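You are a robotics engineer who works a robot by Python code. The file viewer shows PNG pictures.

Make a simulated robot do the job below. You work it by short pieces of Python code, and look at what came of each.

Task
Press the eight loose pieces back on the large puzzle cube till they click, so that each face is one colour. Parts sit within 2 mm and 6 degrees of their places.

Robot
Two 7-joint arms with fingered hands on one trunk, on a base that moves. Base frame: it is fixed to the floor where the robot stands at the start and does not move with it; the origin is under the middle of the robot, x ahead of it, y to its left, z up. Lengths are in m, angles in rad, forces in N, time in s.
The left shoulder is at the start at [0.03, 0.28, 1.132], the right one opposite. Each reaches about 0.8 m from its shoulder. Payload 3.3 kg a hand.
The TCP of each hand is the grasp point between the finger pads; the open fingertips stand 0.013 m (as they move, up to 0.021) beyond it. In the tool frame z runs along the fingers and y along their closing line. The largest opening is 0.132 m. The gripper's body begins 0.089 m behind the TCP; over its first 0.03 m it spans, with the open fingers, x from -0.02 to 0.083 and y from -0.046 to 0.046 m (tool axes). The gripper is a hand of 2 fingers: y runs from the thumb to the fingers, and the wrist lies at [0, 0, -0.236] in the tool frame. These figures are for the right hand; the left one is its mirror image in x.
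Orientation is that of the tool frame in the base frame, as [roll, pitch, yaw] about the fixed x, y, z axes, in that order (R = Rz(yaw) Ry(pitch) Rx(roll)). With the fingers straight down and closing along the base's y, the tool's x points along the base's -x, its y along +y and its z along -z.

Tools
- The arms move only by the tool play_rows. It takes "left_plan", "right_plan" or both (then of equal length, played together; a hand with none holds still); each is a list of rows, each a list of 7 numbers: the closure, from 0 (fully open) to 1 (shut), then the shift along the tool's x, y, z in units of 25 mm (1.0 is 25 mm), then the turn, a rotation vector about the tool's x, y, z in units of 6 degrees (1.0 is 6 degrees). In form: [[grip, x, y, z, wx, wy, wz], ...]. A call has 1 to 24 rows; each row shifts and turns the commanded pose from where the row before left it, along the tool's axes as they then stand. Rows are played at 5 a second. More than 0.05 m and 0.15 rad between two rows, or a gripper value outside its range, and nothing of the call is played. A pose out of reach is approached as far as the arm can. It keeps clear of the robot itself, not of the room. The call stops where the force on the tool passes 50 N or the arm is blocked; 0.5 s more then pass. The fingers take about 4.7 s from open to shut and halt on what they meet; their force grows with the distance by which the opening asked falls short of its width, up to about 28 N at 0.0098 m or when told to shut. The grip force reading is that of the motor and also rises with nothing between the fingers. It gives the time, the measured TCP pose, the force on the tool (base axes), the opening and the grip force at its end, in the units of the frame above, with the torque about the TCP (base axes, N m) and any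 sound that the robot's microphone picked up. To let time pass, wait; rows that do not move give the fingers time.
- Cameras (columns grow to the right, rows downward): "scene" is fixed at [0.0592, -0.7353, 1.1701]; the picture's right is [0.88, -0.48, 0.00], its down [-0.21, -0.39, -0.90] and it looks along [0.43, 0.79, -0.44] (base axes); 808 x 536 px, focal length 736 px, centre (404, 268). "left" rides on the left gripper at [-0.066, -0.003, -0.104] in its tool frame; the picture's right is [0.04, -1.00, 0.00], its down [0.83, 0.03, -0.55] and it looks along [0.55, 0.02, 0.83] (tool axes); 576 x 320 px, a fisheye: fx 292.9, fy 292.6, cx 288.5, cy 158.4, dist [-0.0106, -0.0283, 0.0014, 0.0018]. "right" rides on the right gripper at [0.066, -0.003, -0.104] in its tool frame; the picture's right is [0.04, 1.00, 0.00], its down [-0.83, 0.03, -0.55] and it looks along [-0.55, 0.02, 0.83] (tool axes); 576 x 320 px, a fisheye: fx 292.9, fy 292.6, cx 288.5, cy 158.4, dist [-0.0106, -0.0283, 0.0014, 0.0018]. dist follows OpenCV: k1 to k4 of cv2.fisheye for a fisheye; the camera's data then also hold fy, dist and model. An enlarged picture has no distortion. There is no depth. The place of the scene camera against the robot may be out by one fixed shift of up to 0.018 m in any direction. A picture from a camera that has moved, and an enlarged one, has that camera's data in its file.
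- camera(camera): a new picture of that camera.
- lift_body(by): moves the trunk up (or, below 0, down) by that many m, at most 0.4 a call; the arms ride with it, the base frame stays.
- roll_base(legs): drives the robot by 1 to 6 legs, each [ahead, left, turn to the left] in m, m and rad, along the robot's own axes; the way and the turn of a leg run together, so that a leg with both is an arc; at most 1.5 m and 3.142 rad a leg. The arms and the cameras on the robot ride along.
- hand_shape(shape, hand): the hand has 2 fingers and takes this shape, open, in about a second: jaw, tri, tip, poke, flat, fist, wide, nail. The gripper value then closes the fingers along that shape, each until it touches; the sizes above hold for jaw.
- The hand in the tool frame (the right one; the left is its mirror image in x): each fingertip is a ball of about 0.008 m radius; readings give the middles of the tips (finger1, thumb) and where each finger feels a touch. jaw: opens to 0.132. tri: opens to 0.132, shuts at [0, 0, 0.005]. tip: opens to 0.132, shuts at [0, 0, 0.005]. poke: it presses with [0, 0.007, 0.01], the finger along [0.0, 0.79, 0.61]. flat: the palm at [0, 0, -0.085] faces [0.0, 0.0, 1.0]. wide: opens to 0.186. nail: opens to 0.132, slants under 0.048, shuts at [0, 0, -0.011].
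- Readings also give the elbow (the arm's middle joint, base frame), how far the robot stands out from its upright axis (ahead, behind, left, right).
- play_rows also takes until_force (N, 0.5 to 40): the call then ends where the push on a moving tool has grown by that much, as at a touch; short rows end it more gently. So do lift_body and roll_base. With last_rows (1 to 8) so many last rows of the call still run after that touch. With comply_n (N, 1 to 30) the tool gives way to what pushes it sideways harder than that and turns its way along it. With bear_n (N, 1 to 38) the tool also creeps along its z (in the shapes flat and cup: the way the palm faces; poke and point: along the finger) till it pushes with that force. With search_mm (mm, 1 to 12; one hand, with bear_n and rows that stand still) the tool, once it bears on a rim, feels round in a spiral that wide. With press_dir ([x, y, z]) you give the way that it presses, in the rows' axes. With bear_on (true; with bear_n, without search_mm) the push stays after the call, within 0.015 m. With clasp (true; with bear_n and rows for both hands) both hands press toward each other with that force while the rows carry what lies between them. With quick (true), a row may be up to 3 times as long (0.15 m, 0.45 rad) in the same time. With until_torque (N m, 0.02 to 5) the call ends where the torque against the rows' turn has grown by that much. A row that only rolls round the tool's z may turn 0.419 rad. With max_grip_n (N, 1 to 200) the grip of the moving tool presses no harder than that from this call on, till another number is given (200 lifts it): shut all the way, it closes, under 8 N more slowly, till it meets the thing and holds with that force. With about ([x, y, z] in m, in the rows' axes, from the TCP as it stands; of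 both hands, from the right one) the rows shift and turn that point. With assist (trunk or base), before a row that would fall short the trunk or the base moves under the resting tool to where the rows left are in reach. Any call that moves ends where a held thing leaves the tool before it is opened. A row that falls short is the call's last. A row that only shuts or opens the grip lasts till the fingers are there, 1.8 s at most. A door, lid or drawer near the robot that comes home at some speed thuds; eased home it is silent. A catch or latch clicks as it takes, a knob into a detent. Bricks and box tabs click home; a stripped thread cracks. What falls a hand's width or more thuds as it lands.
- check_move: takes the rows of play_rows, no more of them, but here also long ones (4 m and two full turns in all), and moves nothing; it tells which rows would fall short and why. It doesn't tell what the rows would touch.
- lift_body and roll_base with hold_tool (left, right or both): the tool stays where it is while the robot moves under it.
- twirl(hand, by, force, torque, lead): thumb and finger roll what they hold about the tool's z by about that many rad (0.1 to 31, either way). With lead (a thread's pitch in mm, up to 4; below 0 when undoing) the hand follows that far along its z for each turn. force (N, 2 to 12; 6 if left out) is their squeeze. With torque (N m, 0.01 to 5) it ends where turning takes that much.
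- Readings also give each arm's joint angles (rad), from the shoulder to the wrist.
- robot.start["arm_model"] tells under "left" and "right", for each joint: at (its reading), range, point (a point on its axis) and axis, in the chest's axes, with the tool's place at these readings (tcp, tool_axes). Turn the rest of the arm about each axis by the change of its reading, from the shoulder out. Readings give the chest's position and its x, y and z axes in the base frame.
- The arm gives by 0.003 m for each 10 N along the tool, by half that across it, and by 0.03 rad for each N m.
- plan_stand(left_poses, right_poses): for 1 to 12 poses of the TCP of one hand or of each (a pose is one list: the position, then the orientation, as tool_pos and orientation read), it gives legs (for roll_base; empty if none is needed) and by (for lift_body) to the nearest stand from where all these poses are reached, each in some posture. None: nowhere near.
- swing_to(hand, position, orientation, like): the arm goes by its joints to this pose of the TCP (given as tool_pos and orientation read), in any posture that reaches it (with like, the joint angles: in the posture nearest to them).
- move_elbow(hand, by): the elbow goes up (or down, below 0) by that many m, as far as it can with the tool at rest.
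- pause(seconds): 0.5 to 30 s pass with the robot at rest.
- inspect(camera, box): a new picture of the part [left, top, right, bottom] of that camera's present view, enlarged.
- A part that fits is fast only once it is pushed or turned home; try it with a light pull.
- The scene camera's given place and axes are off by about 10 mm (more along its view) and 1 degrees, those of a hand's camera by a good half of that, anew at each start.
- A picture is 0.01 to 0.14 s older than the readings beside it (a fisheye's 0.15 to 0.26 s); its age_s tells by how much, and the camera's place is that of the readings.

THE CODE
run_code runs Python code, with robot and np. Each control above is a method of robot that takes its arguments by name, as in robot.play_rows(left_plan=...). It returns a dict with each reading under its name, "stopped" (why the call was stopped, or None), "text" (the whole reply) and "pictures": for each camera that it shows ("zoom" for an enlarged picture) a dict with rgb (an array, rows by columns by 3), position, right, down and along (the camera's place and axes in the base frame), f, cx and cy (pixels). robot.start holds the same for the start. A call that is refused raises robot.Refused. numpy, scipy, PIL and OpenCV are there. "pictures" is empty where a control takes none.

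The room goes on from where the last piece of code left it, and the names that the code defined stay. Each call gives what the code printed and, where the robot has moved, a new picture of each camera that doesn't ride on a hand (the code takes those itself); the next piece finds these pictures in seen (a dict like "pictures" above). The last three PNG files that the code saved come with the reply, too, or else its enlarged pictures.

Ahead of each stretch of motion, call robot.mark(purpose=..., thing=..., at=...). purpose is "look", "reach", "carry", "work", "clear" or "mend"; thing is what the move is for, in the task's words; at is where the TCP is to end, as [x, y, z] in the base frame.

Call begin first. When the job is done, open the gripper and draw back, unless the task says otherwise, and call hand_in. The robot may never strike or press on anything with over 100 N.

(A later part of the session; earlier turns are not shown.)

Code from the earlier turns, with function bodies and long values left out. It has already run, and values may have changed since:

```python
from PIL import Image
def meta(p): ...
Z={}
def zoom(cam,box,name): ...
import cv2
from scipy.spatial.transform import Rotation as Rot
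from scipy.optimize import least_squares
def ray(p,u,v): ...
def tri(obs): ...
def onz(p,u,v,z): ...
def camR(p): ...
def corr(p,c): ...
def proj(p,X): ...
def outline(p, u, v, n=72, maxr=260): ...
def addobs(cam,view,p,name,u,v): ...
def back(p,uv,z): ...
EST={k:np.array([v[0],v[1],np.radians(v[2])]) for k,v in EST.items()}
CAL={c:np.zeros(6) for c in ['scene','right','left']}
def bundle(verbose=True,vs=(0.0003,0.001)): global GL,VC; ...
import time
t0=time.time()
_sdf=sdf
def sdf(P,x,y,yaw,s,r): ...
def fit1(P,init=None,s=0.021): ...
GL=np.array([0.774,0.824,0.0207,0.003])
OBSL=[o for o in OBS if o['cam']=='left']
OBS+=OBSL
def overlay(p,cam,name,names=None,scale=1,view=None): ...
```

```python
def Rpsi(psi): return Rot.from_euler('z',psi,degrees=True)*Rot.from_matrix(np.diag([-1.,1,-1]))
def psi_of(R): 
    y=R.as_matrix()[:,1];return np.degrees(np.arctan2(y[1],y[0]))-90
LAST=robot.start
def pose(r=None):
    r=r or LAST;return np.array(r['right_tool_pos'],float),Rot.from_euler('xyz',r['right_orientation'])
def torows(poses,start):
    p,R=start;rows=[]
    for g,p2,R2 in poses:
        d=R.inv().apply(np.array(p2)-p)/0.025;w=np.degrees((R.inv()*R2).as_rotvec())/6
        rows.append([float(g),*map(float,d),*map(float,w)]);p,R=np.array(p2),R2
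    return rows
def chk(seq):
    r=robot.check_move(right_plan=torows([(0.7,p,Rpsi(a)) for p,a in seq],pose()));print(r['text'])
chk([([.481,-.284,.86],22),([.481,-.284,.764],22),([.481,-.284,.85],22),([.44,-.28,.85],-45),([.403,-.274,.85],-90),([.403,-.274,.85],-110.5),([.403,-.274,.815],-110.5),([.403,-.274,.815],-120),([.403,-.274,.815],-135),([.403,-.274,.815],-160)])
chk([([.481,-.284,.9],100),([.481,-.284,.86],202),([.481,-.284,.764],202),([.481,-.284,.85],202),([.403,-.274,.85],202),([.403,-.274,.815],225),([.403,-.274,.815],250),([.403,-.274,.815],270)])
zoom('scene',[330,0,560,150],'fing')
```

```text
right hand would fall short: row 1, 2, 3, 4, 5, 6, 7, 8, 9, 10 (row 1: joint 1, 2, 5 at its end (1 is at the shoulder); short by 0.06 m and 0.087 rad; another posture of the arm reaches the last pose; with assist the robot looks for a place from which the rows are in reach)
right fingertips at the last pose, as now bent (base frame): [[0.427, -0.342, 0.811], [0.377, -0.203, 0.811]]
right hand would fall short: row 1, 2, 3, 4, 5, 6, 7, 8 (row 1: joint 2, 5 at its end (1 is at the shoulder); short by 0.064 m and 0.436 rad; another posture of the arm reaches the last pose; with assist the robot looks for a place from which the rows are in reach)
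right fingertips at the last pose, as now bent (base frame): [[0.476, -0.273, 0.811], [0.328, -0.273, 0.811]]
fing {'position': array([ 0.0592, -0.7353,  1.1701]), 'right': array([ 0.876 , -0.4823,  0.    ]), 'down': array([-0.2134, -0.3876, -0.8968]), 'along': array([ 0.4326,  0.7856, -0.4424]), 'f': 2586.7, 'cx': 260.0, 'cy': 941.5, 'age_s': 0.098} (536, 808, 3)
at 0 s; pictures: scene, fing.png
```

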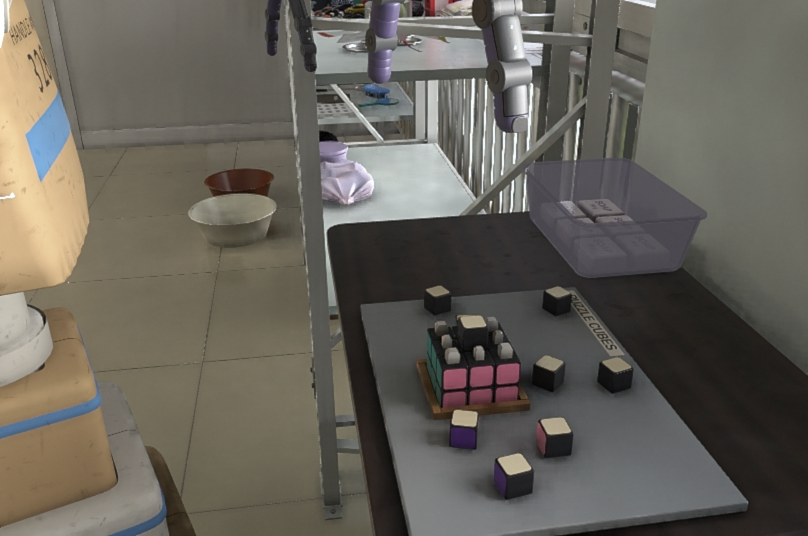

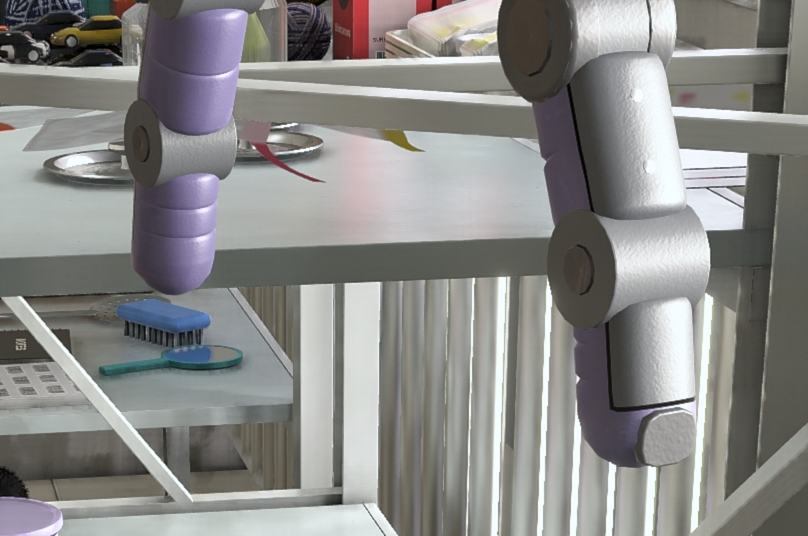

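```python
AM=robot.start['arm_model']['right'];LO,HI=np.array(AM['range']).T
AX=np.array(AM['axis']);AX/=np.linalg.norm(AX,axis=1)[:,None];PT=np.array(AM['point']);Q0=np.array(AM['at'])
CH=np.array(robot.start['chest position']);CR=np.array(robot.start['chest axes']).T
def rod(a,t):
    K=np.array([[0,-a[2],a[1]],[a[2],0,-a[0]],[-a[1],a[0],0]]);return np.eye(3)+np.sin(t)*K+(1-np.cos(t))*K@K
def fk(q,dz=0):
    R=np.eye(3);t=np.zeros(3)
    for i in range(7):
        if i==3: el=R@PT[3]+t
        Ri=rod(AX[i],q[i]-Q0[i]);t=t+R@(PT[i]-Ri@PT[i]);R=R@Ri
    o=CH+[0,0,dz]
    return o+CR@(R@np.array(AM['tcp'])+t),CR@R@np.array(AM['tool_axes']).T,o+CR@el
print(fk(Q0))
def ik(p,psi,q0,dz=0):
    Rt=Rpsi(psi).as_matrix();mid=(LO+HI)/2;hw=(HI-LO)/2
    def f(q):
        P,R,_=fk(q,dz);return np.r_[(P-p)*300,(R-Rt).ravel()*60,((q-mid)/hw)**5]
    s=least_squares(f,np.clip(q0,LO+.01,HI-.01),bounds=(LO,HI),max_nfev=100);P,R,el=fk(s.x,dz)
    return s.x,np.linalg.norm(P-p)+np.abs(R-Rt).max()*.1,el
for dz in [0,-.1,-.2,-.25,-.3]:
    for nm,q0 in [('now',Q0),('alt',np.array([1.0,0.9,-0.9,1.5,-1.2,0.9,0.9]))]:
        print(dz,nm)
        for p in [[.36,-.384,.765],[.585,-.172,.765],[.467,-.1,.765],[.41,-.25,.87]]:
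            q,e,el=ik(np.array(p),22,q0,dz);print('   ',np.round(q,2),round(e,4),'margin',round(np.minimum(q-LO,HI-q).min(),2),np.round(el,2))
```

```text
(array([ 0.29586767, -0.36427305,  1.06393129]), array([[-1.00001145e+00,  7.69100000e-04,  2.40710000e-03],
       [ 7.26150000e-04,  1.00000030e+00, -1.00700000e-04],
       [-2.40675000e-03, -1.39200000e-04, -1.00001175e+00]]), array([ 0.08467965, -0.44391975,  1.36822185]))
0 now
    [-1.05  2.4   0.47  1.88 -0.75  0.12  0.61] 0.0001 margin 0.1 [ 0.24 -0.47  1.21]
    [-1.15  2.57  0.82  1.62 -0.68  0.19  0.7 ] 0.1618 margin 0.0 [ 0.27 -0.42  1.21]
    [-1.15  2.57  0.9   1.91 -0.74  0.09  0.92] 0.1446 margin 0.0 [ 0.27 -0.42  1.21]
    [-1.15  2.57  1.17  1.78 -1.29  0.26  0.8 ] 0.0091 margin 0.0 [ 0.27 -0.42  1.22]
0 alt
    [ 1.77  0.95 -2.07  1.82 -1.18 -0.01  0.46] 0.0 margin 0.28 [ 0.22 -0.5   1.15]
    [ 1.59 -0.17 -2.57  0.41 -0.88  0.81  0.56] 0.0327 margin 0.0 [ 0.31 -0.22  1.1 ]
    [ 1.67 -0.09 -2.09  0.96 -1.16  0.34  0.73] 0.0001 margin 0.31 [ 0.32 -0.23  1.13]
    [ 2.08  0.49 -2.14  1.76 -1.16  0.34  0.84] 0.0 margin 0.3 [ 0.28 -0.4   1.24]
-0.1 now
    [-0.78  2.32  0.59  1.96 -1.03  0.3   0.6 ] 0.0 margin 0.24 [ 0.2  -0.48  1.16]
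    [-1.15  2.57  1.08  1.54 -0.96  0.24  0.64] 0.129 margin 0.0 [ 0.27 -0.42  1.11]
    [-1.15  2.57  1.19  1.86 -1.03  0.19  0.94] 0.1116 margin 0.0 [ 0.27 -0.42  1.12]
    [-0.96  2.57  1.26  1.74 -1.47  0.46  0.74] 0.0131 margin 0.0 [ 0.25 -0.42  1.16]
-0.1 alt
    [ 2.19  0.93 -2.25  1.94 -1.27  0.24  0.54] 0.0 margin 0.2 [ 0.2  -0.5   1.12]
    [ 1.81 -0.17 -2.57  0.51 -1.01  0.94  0.52] 0.0284 margin 0.0 [ 0.31 -0.22  1.06]
    [ 1.96 -0.08 -2.15  1.12 -1.15  0.56  0.84] 0.0 margin 0.31 [ 0.31 -0.23  1.11]
    [ 2.37  0.43 -2.21  1.72 -1.2   0.62  0.8 ] 0.0 margin 0.27 [ 0.24 -0.38  1.21]
-0.2 now
    [-0.51  2.39  0.59  1.92 -1.18  0.57  0.54] 0.0001 margin 0.18 [ 0.17 -0.47  1.11]
    [-1.15  2.57  1.38  1.45 -1.27  0.25  0.55] 0.1224 margin 0.0 [ 0.27 -0.42  1.02]
    [-1.15  2.57  1.5   1.8  -1.33  0.28  0.91] 0.1041 margin 0.0 [ 0.27 -0.42  1.02]
    [-0.66  2.57  1.15  1.71 -1.47  0.68  0.67] 0.0351 margin 0.0 [ 0.21 -0.42  1.12]
-0.2 alt
    [ 2.54  0.82 -2.38  1.9  -1.33  0.53  0.51] 0.0001 margin 0.14 [ 0.17 -0.48  1.09]
    [ 2.03 -0.15 -2.57  0.6  -1.09  1.04  0.49] 0.0372 margin 0.0 [ 0.3  -0.22  1.03]
    [ 2.21 -0.13 -2.26  1.09 -1.16  0.87  0.81] 0.0001 margin 0.27 [ 0.28 -0.22  1.08]
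    [ 2.61  0.28 -2.36  1.51 -1.25  0.95  0.61] 0.0001 margin 0.21 [ 0.2  -0.34  1.16]
-0.25 now
    [-0.4   2.46  0.57  1.84 -1.24  0.72  0.46] 0.0001 margin 0.11 [ 0.15 -0.45  1.08]
    [-1.12  2.57  1.48  1.42 -1.38  0.26  0.52] 0.1277 margin 0.0 [ 0.27 -0.42  0.98]
    [-1.05  2.57  1.51  1.78 -1.36  0.38  0.92] 0.1082 margin 0.0 [ 0.26 -0.42  1.  ]
    [-0.53  2.57  1.1   1.69 -1.47  0.77  0.63] 0.0514 margin 0.0 [ 0.18 -0.42  1.09]
-0.25 alt
    [ 2.68  0.73 -2.45  1.82 -1.36  0.68  0.43] 0.0001 margin 0.1 [ 0.16 -0.46  1.07]
    [ 2.14 -0.14 -2.57  0.65 -1.12  1.09  0.47] 0.0462 margin 0.0 [ 0.29 -0.22  1.  ]
    [ 2.33 -0.2  -2.39  1.01 -1.13  1.08  0.77] 0.0002 margin 0.18 [ 0.26 -0.2   1.05]
    [ 2.7   0.13 -2.53  1.34 -1.28  1.18  0.44] 0.0002 margin 0.03 [ 0.19 -0.3   1.13]
-0.3 now
    [-0.32  2.56  0.53  1.71 -1.32  0.87  0.34] 0.0002 margin 0.01 [ 0.14 -0.43  1.06]
    [-1.03  2.57  1.47  1.41 -1.41  0.32  0.52] 0.1363 margin 0.0 [ 0.26 -0.42  0.95]
    [-0.93  2.57  1.5   1.76 -1.37  0.47  0.92] 0.1144 margin 0.0 [ 0.25 -0.42  0.98]
    [-0.42  2.57  1.06  1.66 -1.47  0.85  0.59] 0.071 margin 0.0 [ 0.16 -0.42  1.06]
-0.3 alt
    [ 2.79  0.61 -2.54  1.7  -1.39  0.84  0.31] 0.0001 margin 0.03 [ 0.15 -0.43  1.05]
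    [ 2.24 -0.13 -2.57  0.69 -1.14  1.13  0.47] 0.058 margin 0.0 [ 0.28 -0.23  0.98]
    [ 2.43 -0.27 -2.57  0.92 -1.02  1.32  0.78] 0.0013 margin 0.0 [ 0.24 -0.19  1.02]
    [ 2.75  0.07 -2.57  1.21 -1.47  1.27  0.22] 0.0174 margin 0.0 [ 0.18 -0.28  1.09]
at 0 s; pictures: none, as the robot has not moved
```

```python
def P6(p,psi): return [*map(float,p),*map(float,Rpsi(psi).as_euler('xyz'))]
ps=[P6([.481,-.284,.764],22),P6([.586,-.172,.764],91),P6([.586,-.172,.86],91),P6([.467,-.099,.764],1),P6([.362,-.384,.764],-11),P6([.36,-.315,.764],50),P6([.535,-.319,.764],85),P6([.41,-.25,.87],-110),P6([.41,-.25,.815],160)]
print(robot.plan_stand(right_poses=ps)['text'])
pl=robot.camera(camera='left')['pictures']['left'];pr=robot.camera(camera='right')['pictures']['right']
for uv in [(310,65),(370,62),(430,80),(302,130),(305,190),(440,110)]: print('base',uv,np.round(onz(pl,*uv,0.25),3),np.round(onz(pl,*uv,0.3),3))
for uv in [(328,20),(360,38),(470,98),(570,165)]: print('table L',np.round(onz(pl,*uv,0.73),3))
for uv in [(255,0),(345,22),(450,80),(532,150),(188,205),(400,265)]: print('table R',np.round(onz(pr,*uv,0.73),3))
zoom('left',[270,0,520,230],'lb');zoom('right',[200,0,520,130],'rb');zoom('scene',[0,200,450,536],'sb')
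```

```text
legs: [[0.075, 0.0, 0.0], [0.0, 0.0, 0.262]]
by: 0.0
base (310, 65) [0.293 0.224 0.25 ] [0.307 0.227 0.3  ]
base (370, 62) [0.303 0.046 0.25 ] [0.316 0.06  0.3  ]
base (430, 80) [ 0.253 -0.162  0.25 ] [ 0.269 -0.135  0.3  ]
base (302, 130) [0.079 0.251 0.25 ] [0.106 0.253 0.3  ]
base (305, 190) [-0.17   0.244  0.25 ] [-0.128  0.246  0.3  ]
base (440, 110) [ 0.148 -0.22   0.25 ] [ 0.17 -0.19  0.3 ]
table L [0.481 0.233 0.73 ]
table L [0.46  0.194 0.73 ]
table L [0.386 0.019 0.73 ]
table L [ 0.246 -0.371  0.73 ]
table R [ 0.252 -0.415  0.73 ]
table R [ 0.278 -0.284  0.73 ]
table R [ 0.348 -0.087  0.73 ]
table R [0.473 0.22  0.73 ]
table R [ 0.647 -0.564  0.73 ]
table R [ 0.854 -0.041  0.73 ]
lb {'position': array([0.5214, 0.2769, 1.0765]), 'right': array([-3.960e-02, -9.993e-01, -3.000e-04]), 'down': array([-0.8317,  0.0329,  0.5542]), 'along': array([-0.5538,  0.0222, -0.8324]), 'f': 431.4, 'cx': 30.3, 'cy': 402.8, 'age_s': 0.198} (576, 576, 3)
rb {'position': array([ 0.233 , -0.3682,  1.1645]), 'right': array([-4.100e-02,  9.992e-01, -5.000e-04]), 'down': array([0.8328, 0.0344, 0.5525]), 'along': array([ 0.552 ,  0.0222, -0.8335]), 'f': 356.4, 'cx': 125.1, 'cy': 459.9, 'age_s': 0.176} (576, 576, 3)
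sb {'position': array([ 0.0592, -0.7353,  1.1701]), 'right': array([ 0.876 , -0.4823,  0.    ]), 'down': array([-0.2134, -0.3876, -0.8968]), 'along': array([ 0.4326,  0.7856, -0.4424]), 'f': 1174.6, 'cx': 644.5, 'cy': 108.5, 'age_s': 0.098} (536, 808, 3)
at 0 s; pictures: scene, lb.png, rb.png, sb.png
```

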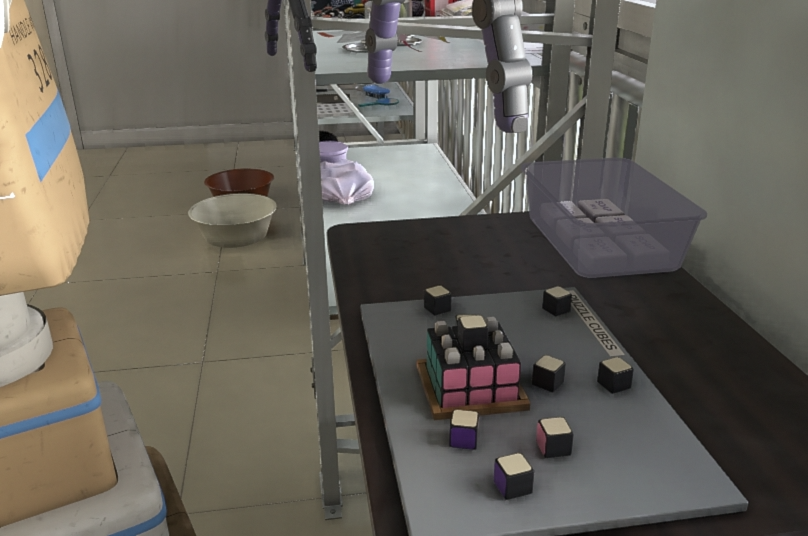

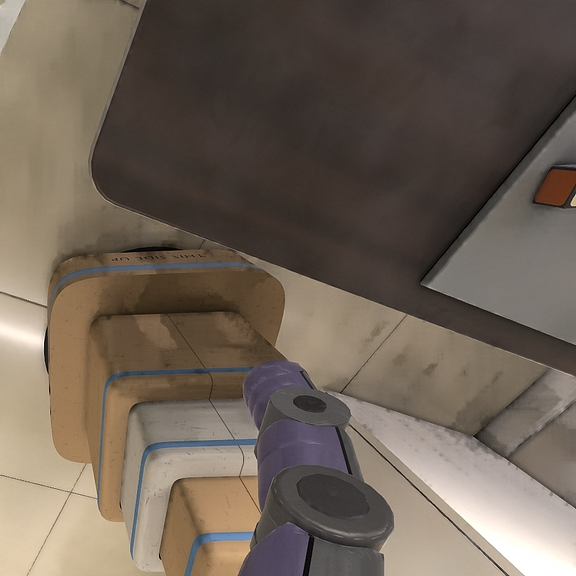

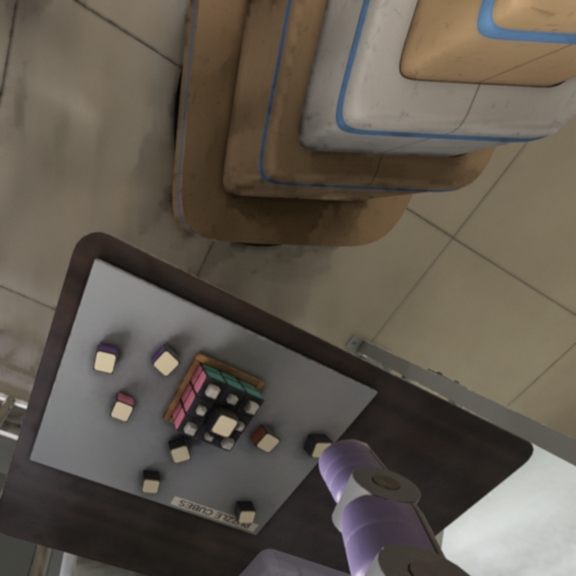

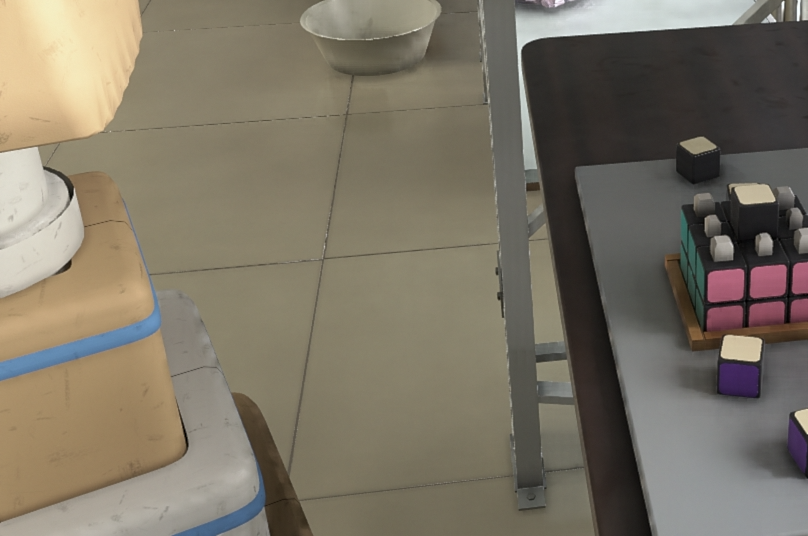

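```python
print('shelf foot',onz(Z['rb'],355,345,0), onz(Z['sb'],530,500,0))
for uv in [(178,215),(200,238),(260,244),(350,245),(400,220)]: print(np.round(onz(Z['rb'],*uv,0.2),3))
for uv in [(110,234),(230,290),(345,347)]: print('free floor to',np.round(onz(Z['rb'],*uv,0.0),3),np.round(onz(Z['rb'],*uv,0.25),3))
qa=np.array([2.0,0.5,-2.1,1.7,-1.15,0.35,0.8])
for b in [(0.06,0.0),(0.08,0.0),(0.08,0.04),(0.08,0.08),(0.1,0.06)]:
    print(b)
    for p in [[.36,-.384,.765],[.36,-.315,.85],[.585,-.172,.765],[.585,-.172,.85],[.467,-.1,.765],[.467,-.1,.85],[.39,-.25,.86],[.535,-.319,.765],[.481,-.284,.90]]:
        q,e,el=ik(np.array(p)-[*b,0],22,qa);print('   ',p,np.round(q,2),round(e,4),'margin',round(np.minimum(q-LO,HI-q).min(),2))
```

```text
shelf foot [0.52881982 0.38629953 0.        ] [0.49497238 0.3750056  0.        ]
[ 0.212 -0.251  0.2  ]
[ 0.253 -0.196  0.2  ]
[ 0.259 -0.055  0.2  ]
[0.253 0.154 0.2  ]
[0.201 0.248 0.2  ]
free floor to [ 0.258 -0.409  0.   ] [ 0.253 -0.401  0.25 ]
free floor to [ 0.385 -0.05   0.   ] [ 0.352 -0.118  0.25 ]
free floor to [0.536 0.356 0.   ] [0.471 0.201 0.25 ]
(0.06, 0.0)
    [0.36, -0.384, 0.765] [ 1.78  1.1  -2.09  2.1  -1.21 -0.12  0.57] 0.0 margin 0.25
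    [0.36, -0.315, 0.85] [ 2.14  0.87 -2.17  2.3  -1.22  0.12  0.97] 0.0001 margin 0.21
    [0.585, -0.172, 0.765] [ 1.62 -0.14 -2.38  0.53 -1.08  0.68  0.46] 0.0003 margin 0.18
    [0.585, -0.172, 0.85] [ 1.84 -0.09 -2.34  0.7  -1.18  0.74  0.48] 0.0002 margin 0.22
    [0.467, -0.1, 0.765] [ 1.73  0.04 -2.05  1.42 -1.12  0.18  1.01] 0.0 margin 0.35
    [0.467, -0.1, 0.85] [ 1.98  0.05 -2.06  1.54 -1.11  0.38  1.1 ] 0.0 margin 0.36
    [0.39, -0.25, 0.86] [ 2.11  0.61 -2.1   2.17 -1.15  0.2   1.11] 0.0 margin 0.31
    [0.535, -0.319, 0.765] [ 1.7   0.49 -2.08  1.19 -1.16  0.23  0.35] 0.0 margin 0.31
    [0.481, -0.284, 0.9] [ 2.17  0.54 -2.19  1.7  -1.19  0.42  0.71] 0.0 margin 0.27
(0.08, 0.0)
    [0.36, -0.384, 0.765] [ 1.78  1.15 -2.09  2.18 -1.23 -0.15  0.6 ] 0.0 margin 0.24
    [0.36, -0.315, 0.85] [ 2.16  0.89 -2.17  2.4  -1.22  0.1   1.04] 0.0001 margin 0.12
    [0.585, -0.172, 0.765] [ 1.64 -0.01 -2.14  0.77 -1.17  0.42  0.47] 0.0001 margin 0.29
    [0.585, -0.172, 0.85] [ 1.88  0.02 -2.21  0.95 -1.18  0.58  0.58] 0.0001 margin 0.28
    [0.467, -0.1, 0.765] [ 1.74  0.06 -2.04  1.53 -1.11  0.14  1.09] 0.0 margin 0.36
    [0.467, -0.1, 0.85] [ 2.    0.07 -2.05  1.65 -1.1   0.34  1.19] 0.0 margin 0.37
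    [0.39, -0.25, 0.86] [ 2.12  0.63 -2.1   2.27 -1.15  0.17  1.19] 0.0 margin 0.25
    [0.535, -0.319, 0.765] [ 1.72  0.55 -2.07  1.35 -1.15  0.18  0.42] 0.0 margin 0.31
    [0.481, -0.284, 0.9] [ 2.19  0.58 -2.18  1.82 -1.19  0.39  0.78] 0.0 margin 0.27
(0.08, 0.04)
    [0.36, -0.384, 0.765] [ 1.78  1.27 -2.07  2.1  -1.25 -0.13  0.41] 0.0 margin 0.22
    [0.36, -0.315, 0.85] [ 2.21  1.04 -2.23  2.35 -1.28  0.11  0.85] 0.0001 margin 0.16
    [0.585, -0.172, 0.765] [ 1.66  0.12 -2.11  0.87 -1.17  0.37  0.43] 0.0 margin 0.3
    [0.585, -0.172, 0.85] [ 1.9   0.13 -2.2   1.03 -1.19  0.54  0.53] 0.0 margin 0.28
    [0.467, -0.1, 0.765] [ 1.75  0.19 -2.05  1.63 -1.11  0.1   1.05] 0.0 margin 0.36
    [0.467, -0.1, 0.85] [ 2.01  0.2  -2.06  1.74 -1.1   0.31  1.14] 0.0 margin 0.36
    [0.39, -0.25, 0.86] [ 2.15  0.77 -2.14  2.27 -1.19  0.17  1.05] 0.0 margin 0.24
    [0.535, -0.319, 0.765] [ 1.71  0.63 -2.07  1.3  -1.16  0.19  0.31] 0.0 margin 0.3
    [0.481, -0.284, 0.9] [ 2.21  0.68 -2.22  1.8  -1.22  0.39  0.65] 0.0 margin 0.24
(0.08, 0.08)
    [0.36, -0.384, 0.765] [ 1.77  1.36 -2.03  1.99 -1.27 -0.1   0.23] 0.0 margin 0.2
    [0.36, -0.315, 0.85] [ 2.27  1.17 -2.29  2.28 -1.34  0.12  0.66] 0.0001 margin 0.13
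    [0.585, -0.172, 0.765] [ 1.66  0.22 -2.11  0.92 -1.17  0.35  0.37] 0.0 margin 0.3
    [0.585, -0.172, 0.85] [ 1.9   0.23 -2.21  1.06 -1.2   0.51  0.45] 0.0 margin 0.27
    [0.467, -0.1, 0.765] [ 1.75  0.32 -2.06  1.7  -1.12  0.07  0.99] 0.0 margin 0.35
    [0.467, -0.1, 0.85] [ 2.02  0.32 -2.08  1.81 -1.12  0.28  1.07] 0.0 margin 0.35
    [0.39, -0.25, 0.86] [ 2.19  0.9  -2.19  2.25 -1.23  0.17  0.89] 0.0 margin 0.23
    [0.535, -0.319, 0.765] [ 1.71  0.69 -2.07  1.23 -1.17  0.21  0.18] 0.0 margin 0.3
    [0.481, -0.284, 0.9] [ 2.23  0.76 -2.27  1.75 -1.25  0.38  0.52] 0.0 margin 0.21
(0.1, 0.06)
    [0.36, -0.384, 0.765] [ 1.76  1.38 -2.03  2.13 -1.28 -0.14  0.33] 0.0001 margin 0.18
    [0.36, -0.315, 0.85] [ 2.27  1.15 -2.27  2.41 -1.32  0.1   0.8 ] 0.0002 margin 0.1
    [0.585, -0.172, 0.765] [ 1.69  0.25 -2.08  1.1  -1.15  0.28  0.51] 0.0 margin 0.31
    [0.585, -0.172, 0.85] [ 1.93  0.26 -2.17  1.23 -1.18  0.45  0.59] 0.0 margin 0.29
    [0.467, -0.1, 0.765] [ 1.76  0.27 -2.05  1.77 -1.11  0.04  1.1 ] 0.0 margin 0.36
    [0.467, -0.1, 0.85] [ 2.02  0.28 -2.06  1.89 -1.1   0.26  1.19] 0.0 margin 0.36
    [0.39, -0.25, 0.86] [ 2.18  0.86 -2.17  2.36 -1.22  0.15  1.03] 0.0001 margin 0.15
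    [0.535, -0.319, 0.765] [ 1.73  0.73 -2.07  1.41 -1.17  0.15  0.3 ] 0.0 margin 0.3
    [0.481, -0.284, 0.9] [ 2.26  0.77 -2.24  1.89 -1.24  0.36  0.64] 0.0 margin 0.22
at 0 s; pictures: none, as the robot has not moved
```

```python
def show(r):
    global LAST
    LAST=r;p,R=pose(r)
    tilt=np.degrees(R.as_matrix()[:2,2])
    print('t',r['t'],'stopped',r['stopped'],'| pos',p,'psi %.1f'%psi_of(R),'tilt',np.round(tilt,2),'F',r['right_contact_force'],'T',r['right_torque'],'w',r['right_grip_width'],'gf',r['right_grip_force'],'tips',r['right_fingertips'],'q',r['right_joint angles'])
    known=('t:','left_','right_tool','right_orient','right_contact','right_torque','right_grip_','right_shape','right_fingertips','right_joint','right_elbow','trunk travel','robot x','stands out','chest ')
    for l in r['text'].splitlines():
        if not l.startswith(known): print('   >>',l)
    return r
robot.mark(purpose='reach',thing='pink edge piece',at=[0.481,-0.284,0.764])
r=show(robot.roll_base(legs=[[0.07,0,0]],hold_tool='left'));print(r['text'])
b=r['robot x, y, heading']
q,e,el=ik(np.array([.481-b[0],-.284-b[1],.92]),202,np.array([2.2,.55,-2.2,1.75,-1.2,.4,-2.4]));print(q,e)
if r['stopped'] is None:
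    r=show(robot.swing_to(hand='right',position=[.481,-.284,.92],orientation=P6([0,0,0],202)[3:],like=[float(x) for x in q]))
    pr=robot.camera(camera='right')['pictures']['right'];Image.fromarray(pr['rgb']).resize((1152,640),Image.BICUBIC).save('right.png')
```

```text
t 2.1 stopped None | pos [ 0.3697 -0.3652  1.0607] psi -0.1 tilt [0.   0.03] F [-0.6, 0.2, -0.6] T [-0.02, -0.01, 0.01] w 0.1318 gf 0.0 tips [[-0.0002, 0.0744, 0.0056], [0.0, -0.0741, 0.0046]] q [-0.082, 2.499, 0.482, 2.059, -1.194, 0.89, 0.974]
t: 2.1
left_tool_pos: [0.4559, 0.2803, 0.9744]
left_orientation: [-3.142, -0.002, -3.142]
left_contact_force: [0.2, -0.6, -0.3]
left_torque: [-0.02, 0.02, 0.03]
left_grip_width: 0.1318
left_grip_force: 0.1
left_shape: jaw
left_fingertips: [[0.0002, 0.074, 0.0048], [-0.0007, -0.0747, 0.0042]]
left_joint angles: [2.267, 0.628, -1.932, 1.834, -1.48, 0.506, -2.009]
left_elbow: [0.3033, 0.4305, 1.2727]
right_tool_pos: [0.3697, -0.3652, 1.0607]
right_orientation: [3.141, 0.0, 3.14]
right_contact_force: [-0.6, 0.2, -0.6]
right_torque: [-0.02, -0.01, 0.01]
right_grip_width: 0.1318
right_grip_force: 0.0
right_shape: jaw
right_fingertips: [[-0.0002, 0.0744, 0.0056], [0.0, -0.0741, 0.0046]]
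right_joint angles: [-0.082, 2.499, 0.482, 2.059, -1.194, 0.89, 0.974]
right_elbow: [0.158, -0.4439, 1.3653]
trunk travel left (down, up): [-0.413, 0.347]
robot x, y, heading: [0.0722, 0.0004, 0.002]
stands out: [0.475, 0.283, 0.499, 0.518]
chest position: [0.0837, -0.0003, 1.1318]
chest axes: [[0.9988, 0.0, -0.0493], [0.0, 1.0, 0.0003], [0.0493, -0.0003, 0.9988]]
[ 2.25109014  0.54889629 -2.21642161  1.76769253 -1.18979018  0.46548616
 -2.39191521] 3.063963595504332e-05
Traceback (most recent call last):
  File "code14", line 16, in <module>
    r=show(robot.swing_to(hand='right',position=[.481,-.284,.92],orientation=P6([0,0,0],202)[3:],like=[float(x) for x in q]))
           ~~~~~~~~~~~~~~^^^^^^^^^^^^^^^^^^^^^^^^^^^^^^^^^^^^^^^^^^^^^^^^^^^^^^^^^^^^^^^^^^^^^^^^^^^^^^^^^^^^^^^^^^^^^^^^^^^
Refused: it found no way there; nothing moved
at 2 s; pictures: scene
```

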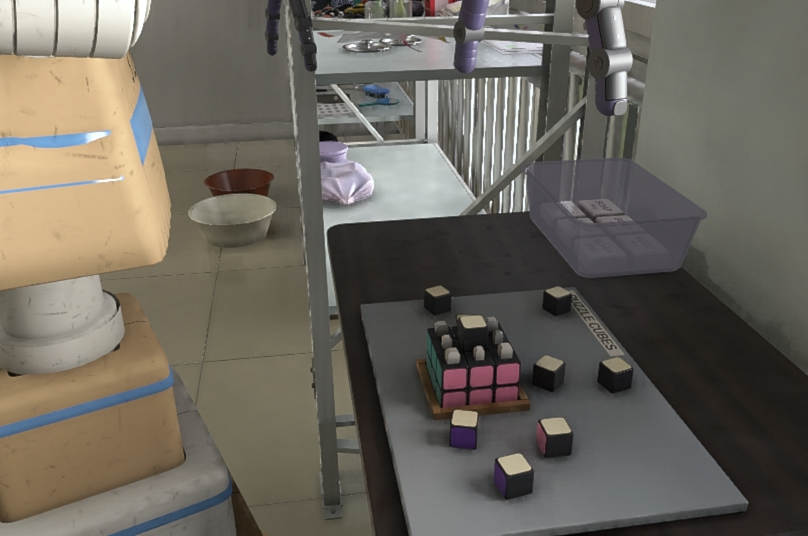

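```python
CH=np.array(LAST['chest position']);CR=np.array(LAST['chest axes']).T
qn=np.array(LAST['right_joint angles'])
def dev(q0,q1):
    P=np.array([fk(q0+(q1-q0)*s)[0] for s in np.linspace(0,1,21)]);a,b=P[0],P[-1]
    t=np.clip((P-a)@(b-a)/((b-a)@(b-a)),0,1);d=np.linalg.norm(P-(a+t[:,None]*(b-a)),axis=1)
    return round(d.max(),3),round(min(a[2],b[2])-P[:,2].min(),3),np.round(P[10],2)
for p in [[.481,-.284,.92],[.481,-.284,.87],[.481,-.35,.90],[.45,-.38,.90],[.45,-.42,.90],[.42,-.42,.88],[.45,-.45,.92],[.42,-.48,.9]]:
    q,e,el=ik(np.array(p),150,np.array([2.2,.55,-2.2,1.75,-1.2,.4,-1.5]));print(p,np.round(q,2),round(e,4),dev(qn,q))
def snapR(view,names,pad=0.022,keep=0.0006,show_=False):
    p=robot.camera(camera='right')['pictures']['right'];q=corr(p,CAL['right']);Z[view]=p;out={}
    for n in names:
        zt=GL[1] if n[0]=='T' else GL[0];c=np.array([*EST[n][:2],zt])
        uv=proj(q,c+pad*np.array([[1,1,0],[1,-1,0],[-1,1,0],[-1,-1,0]]));cu=proj(q,c)[0]
        if not(10<cu[0]<566 and 10<cu[1]<310): print(n,'out of view');continue
        h=max(np.ptp(uv,axis=0).max()/2,40)
        box=[max(0,cu[0]-h),max(0,cu[1]-h),min(576,cu[0]+h),min(320,cu[1]+h)]
        z=robot.inspect(camera='right',box=[int(b) for b in box])['pictures']['zoom'];zq=corr(z,CAL['right']);out[n]=z
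        u,v=proj(zq,c)[0];o=outline(z,u,v)
        if len(o)<30: print(n,'no outline');continue
        P=back(zq,o,zt);x=fit1(P);k=np.abs(sdf(P,*x))<keep
        ok=k.sum()>45 and abs(x[3]-GL[2])<0.002
        print(n,'d(mm)',np.round((x[:2]-EST[n][:2])*1000,2),'dyaw %.1f'%((np.degrees(x[2]-EST[n][2])+45)%90-45),'s %.2f'%(x[3]*1000),k.sum(),'' if ok else 'REJECT')
        if ok: OBS.append(dict(cam='right',view=view,p=meta(z),name=n,uv=o[k]))
    return out
_=snapR('r1v',list('ABCDEFGHT'))
```

```text
[0.481, -0.284, 0.92] [ 2.24  0.55 -2.21  1.76 -1.2   0.47 -1.49] 0.0 (np.float64(0.088), np.float64(0.022), array([ 0.4 , -0.35,  0.94]))
[0.481, -0.284, 0.87] [ 2.09  0.57 -2.16  1.76 -1.18  0.33 -1.49] 0.0 (np.float64(0.098), np.float64(0.015), array([ 0.4 , -0.36,  0.92]))
[0.481, -0.35, 0.9] [ 2.21  0.71 -2.25  1.71 -1.24  0.4  -1.7 ] 0.0 (np.float64(0.098), np.float64(0.027), array([ 0.39, -0.38,  0.93]))
[0.45, -0.38, 0.9] [ 2.28  0.84 -2.29  1.84 -1.28  0.36 -1.72] 0.0 (np.float64(0.097), np.float64(0.024), array([ 0.38, -0.4 ,  0.93]))
[0.45, -0.42, 0.9] [ 2.31  0.91 -2.33  1.76 -1.31  0.36 -1.88] 0.0 (np.float64(0.096), np.float64(0.029), array([ 0.37, -0.42,  0.93]))
[0.42, -0.42, 0.88] [ 2.3   1.02 -2.32  1.92 -1.32  0.27 -1.81] 0.0001 (np.float64(0.098), np.float64(0.018), array([ 0.36, -0.43,  0.92]))
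[0.45, -0.45, 0.92] [ 2.39  0.93 -2.41  1.68 -1.35  0.41 -2.01] 0.0001 (np.float64(0.098), np.float64(0.04), array([ 0.37, -0.43,  0.93]))
[0.42, -0.48, 0.9] [ 2.42  1.08 -2.43  1.75 -1.39  0.32 -2.08] 0.0001 (np.float64(0.092), np.float64(0.031), array([ 0.36, -0.46,  0.93]))
A d(mm) [0.78 1.58] dyaw -0.1 s 21.13 72 
B d(mm) [1.11 1.87] dyaw -0.1 s 21.12 72 
C d(mm) [0.94 1.4 ] dyaw -0.2 s 21.12 72 
D d(mm) [1.55 1.85] dyaw 0.1 s 21.11 72 
E d(mm) [1.78 1.68] dyaw -0.1 s 21.19 72 
F d(mm) [2.55 2.13] dyaw 0.0 s 21.33 72 
G d(mm) [2.13 1.85] dyaw -0.5 s 21.22 72 
H d(mm) [1.65 2.17] dyaw -0.3 s 21.12 72 
T d(mm) [1.4  2.04] dyaw -0.2 s 21.14 72
at 2 s; pictures: 036_zoom.png, 037_zoom.png, 038_zoom.png
```

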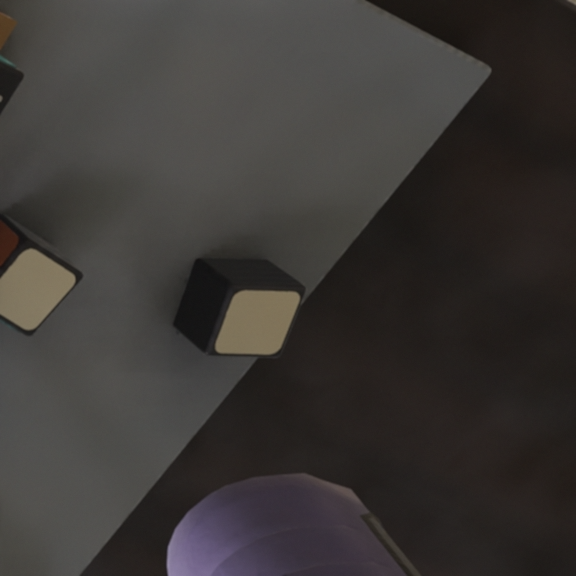

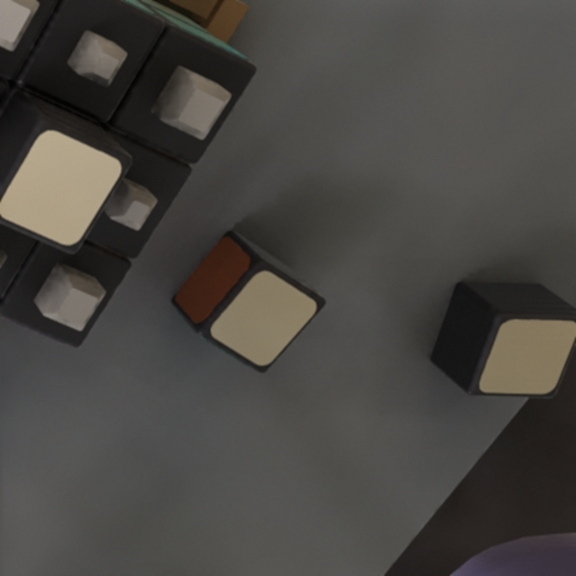

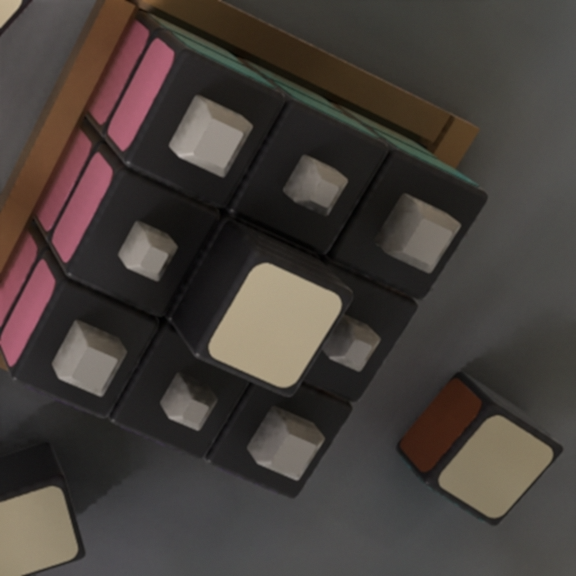

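```python
done=False
for psi,p in [(202,[.481,-.284,.95]),(202,[.47,-.32,.92]),(170,[.481,-.284,.92]),(150,[.481,-.284,.92]),(150,[.47,-.32,.95]),(110,[.481,-.284,.92]),(110,[.47,-.32,.95]),(70,[.47,-.32,.94]),(22,[.481,-.284,.92])]:
    q,e,el=ik(np.array(p),psi,np.array([2.2,.55,-2.2,1.75,-1.2,.4,0.75-np.radians(psi-22)]))
    try:
        r=robot.swing_to(hand='right',position=p,orientation=P6([0,0,0],psi)[3:],like=[float(x) for x in q]);show(r);print(psi,p);done=True;break
    except robot.Refused as ex: print(psi,p,ex)
def rpic(name='right'):
    pr=robot.camera(camera='right')['pictures']['right'];Image.fromarray(pr['rgb']).resize((1152,640),Image.BICUBIC).save(name+'.png');return pr
if done: rpic()
```

```text
202 [0.481, -0.284, 0.95] it found no way there; nothing moved
202 [0.47, -0.32, 0.92] it found no way there; nothing moved
170 [0.481, -0.284, 0.92] it found no way there; nothing moved
150 [0.481, -0.284, 0.92] it found no way there; nothing moved
150 [0.47, -0.32, 0.95] it found no way there; nothing moved
110 [0.481, -0.284, 0.92] it found no way there; nothing moved
110 [0.47, -0.32, 0.95] it found no way there; nothing moved
70 [0.47, -0.32, 0.94] it found no way there; nothing moved
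22 [0.481, -0.284, 0.92] it found no way there; nothing moved
at 2 s; pictures: scene
```

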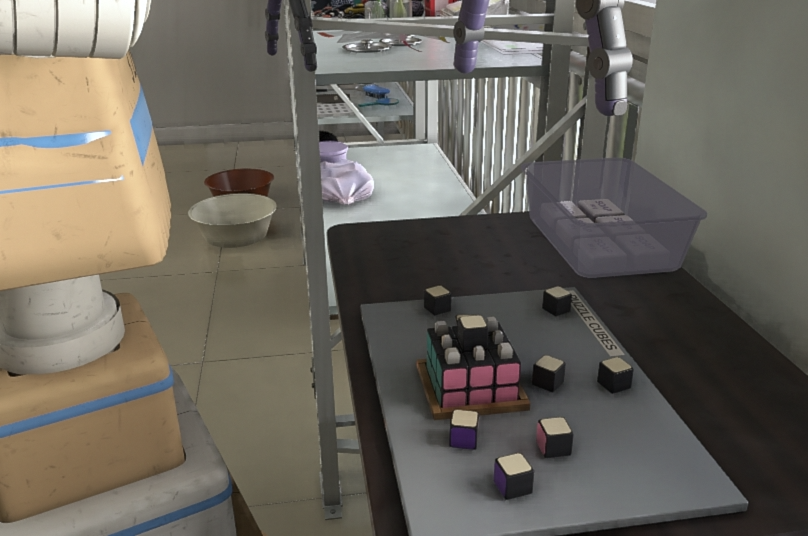

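```python
pr=rpic()
pl=robot.camera(camera='left')['pictures']['left'];Image.fromarray(pl['rgb']).resize((1152,640),Image.BICUBIC).save('left.png')
chk([([.481,-.284,.92],100),([.481,-.284,.86],202),([.481,-.284,.764],202)])
chk([([.42,-.45,.92],0),([.40,-.52,.88],0),([.42,-.45,.88],0),([.481,-.284,.86],22),([.481,-.284,.764],22),([.585,-.172,.85],22),([.467,-.1,.765],22)])
q1,e,el=ik(np.array([.481,-.284,.92]),22,np.array([2.2,.55,-2.2,1.75,-1.2,.4,.7]))
for s in np.linspace(0,1,11):
    P,R,el=fk(qn+(q1-qn)*s);print(np.round(P,2),np.round(R[:,2],2),np.round(el,2))
```

```text
right hand would fall short: row 3 (row 3: joint 1, 2 at its end (1 is at the shoulder); short by 0.06 m and 0.0 rad; another posture of the arm reaches the last pose; with assist the robot looks for a place from which the rows are in reach)
right fingertips at the last pose, as now bent (base frame): [[0.508, -0.352, 0.76], [0.453, -0.215, 0.761]]
right hand would fall short: row 5, 6, 7 (row 5: joint 1, 2 at its end (1 is at the shoulder); short by 0.061 m and 0.0 rad; another posture of the arm reaches the last pose; with assist the robot looks for a place from which the rows are in reach)
right fingertips at the last pose, as now bent (base frame): [[0.439, -0.03, 0.762], [0.494, -0.168, 0.761]]
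[ 0.37 -0.36  1.06] [ 0.  0. -1.] [ 0.16 -0.44  1.37]
[ 0.36 -0.41  1.06] [ 0.12  0.16 -0.98] [ 0.11 -0.49  1.33]
[ 0.36 -0.44  1.04] [ 0.21  0.33 -0.92] [ 0.08 -0.53  1.28]
[ 0.37 -0.43  1.  ] [ 0.26  0.48 -0.84] [ 0.07 -0.56  1.22]
[ 0.38 -0.4   0.97] [ 0.24  0.62 -0.75] [ 0.1  -0.57  1.17]
[ 0.4  -0.35  0.94] [ 0.16  0.71 -0.69] [ 0.14 -0.57  1.13]
[ 0.42 -0.29  0.92] [ 0.04  0.73 -0.68] [ 0.19 -0.56  1.11]
[ 0.42 -0.24  0.91] [-0.07  0.67 -0.73] [ 0.25 -0.53  1.13]
[ 0.43 -0.22  0.9 ] [-0.13  0.53 -0.84] [ 0.29 -0.5   1.16]
[ 0.45 -0.24  0.9 ] [-0.11  0.29 -0.95] [ 0.32 -0.46  1.21]
[ 0.48 -0.28  0.92] [ 0.  0. -1.] [ 0.32 -0.41  1.27]
at 2 s; pictures: scene, right.png, left.png
```

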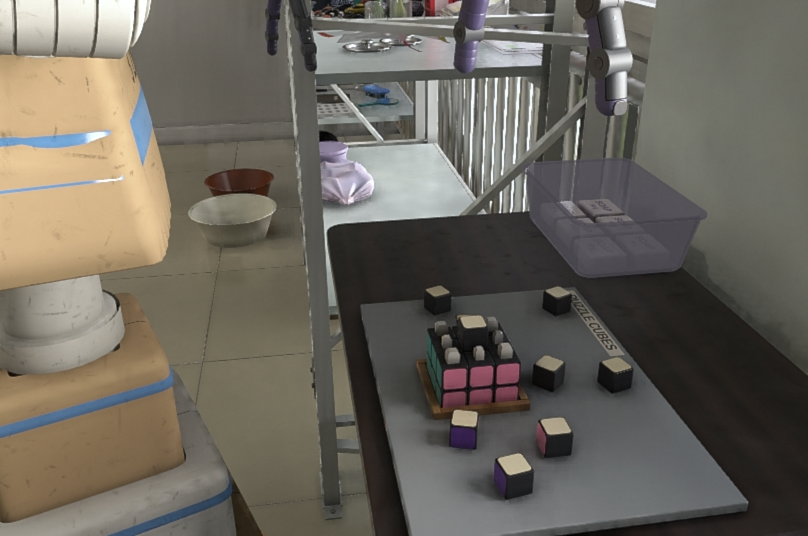

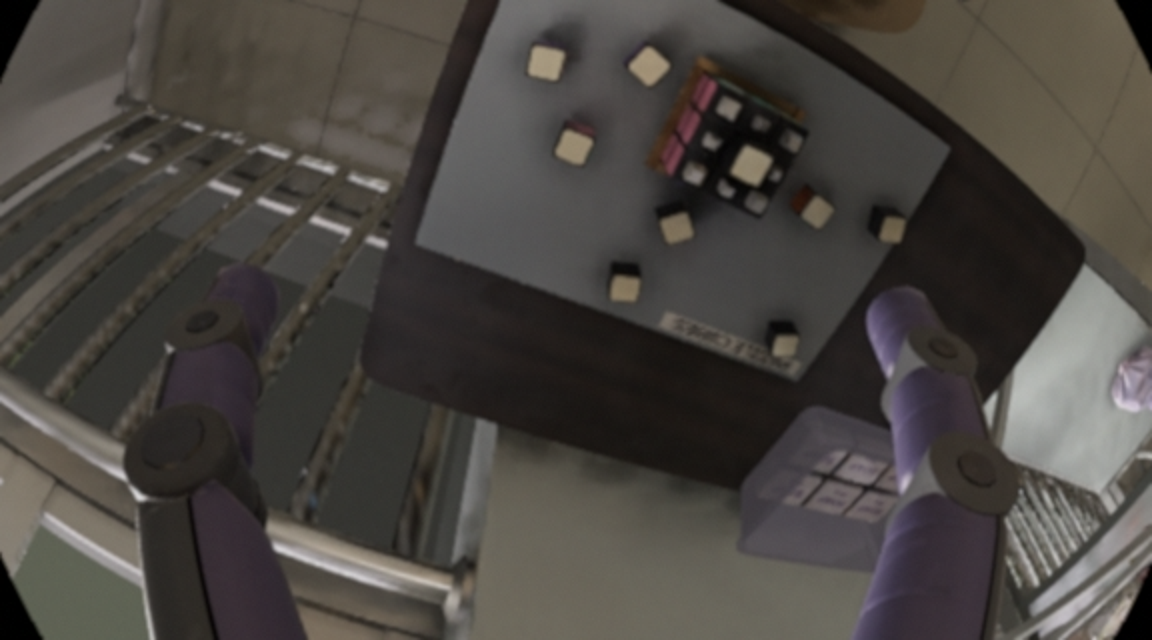

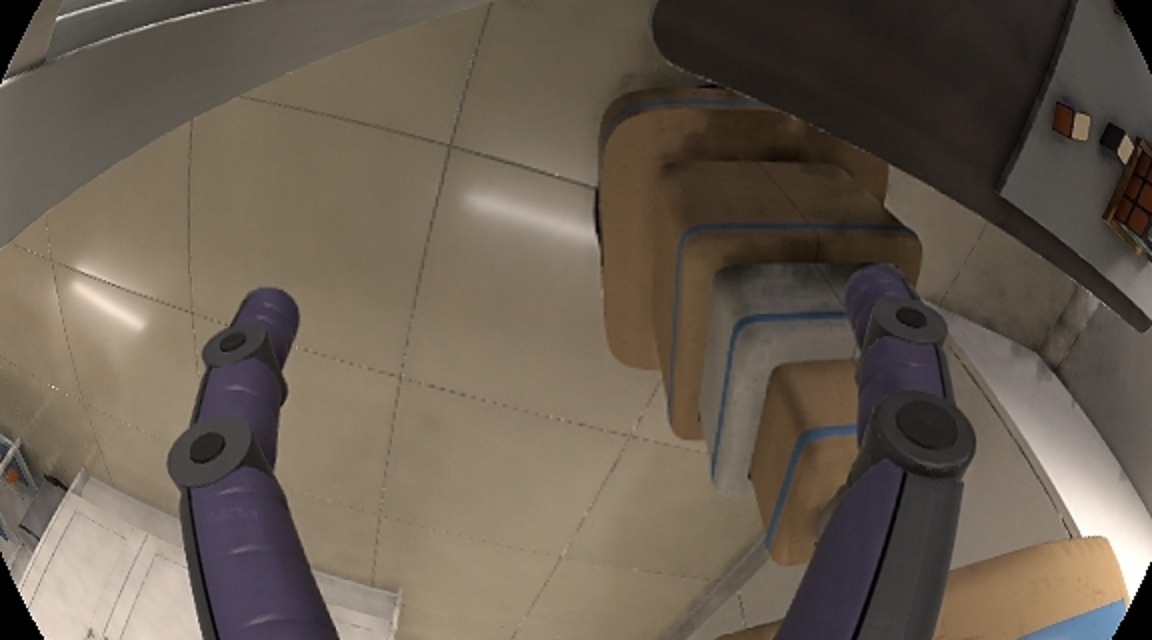

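```python
robot.mark(purpose='reach',thing='orange edge piece',at=[0.586,-0.172,0.764])
done=False
for psi,p in [(91,[.56,-.19,.92]),(91,[.55,-.2,.97]),(91,[.53,-.22,1.0]),(91,[.50,-.25,1.03]),(45,[.48,-.28,1.0]),(20,[.48,-.28,1.05])]:
    q,e,el=ik(np.array(p),psi,np.array([2.2,.35,-2.2,1.5,-1.2,.5,0.75-np.radians(psi-22)]))
    try:
        r=robot.swing_to(hand='right',position=p,orientation=P6([0,0,0],psi)[3:],like=[float(x) for x in q]);show(r);print(psi,p);done=True;break
    except robot.Refused as ex: print(psi,p,np.round(q,2),round(e,4),ex)
if done: rpic()
```

```text
t 6.5 stopped None | pos [ 0.5618 -0.1892  0.9187] psi -269.1 tilt [ 0.04 -0.17] F [0.2, 0.1, -0.4] T [-0.02, -0.01, -0.03] w 0.1319 gf 0.0 tips [[-0.0002, 0.0744, 0.0056], [0.0, -0.0741, 0.0046]] q [2.098, 0.115, -2.22, 1.175, -1.21, 0.658, -0.564]
91 [0.56, -0.19, 0.92]
at 6 s; pictures: scene, right.png
```

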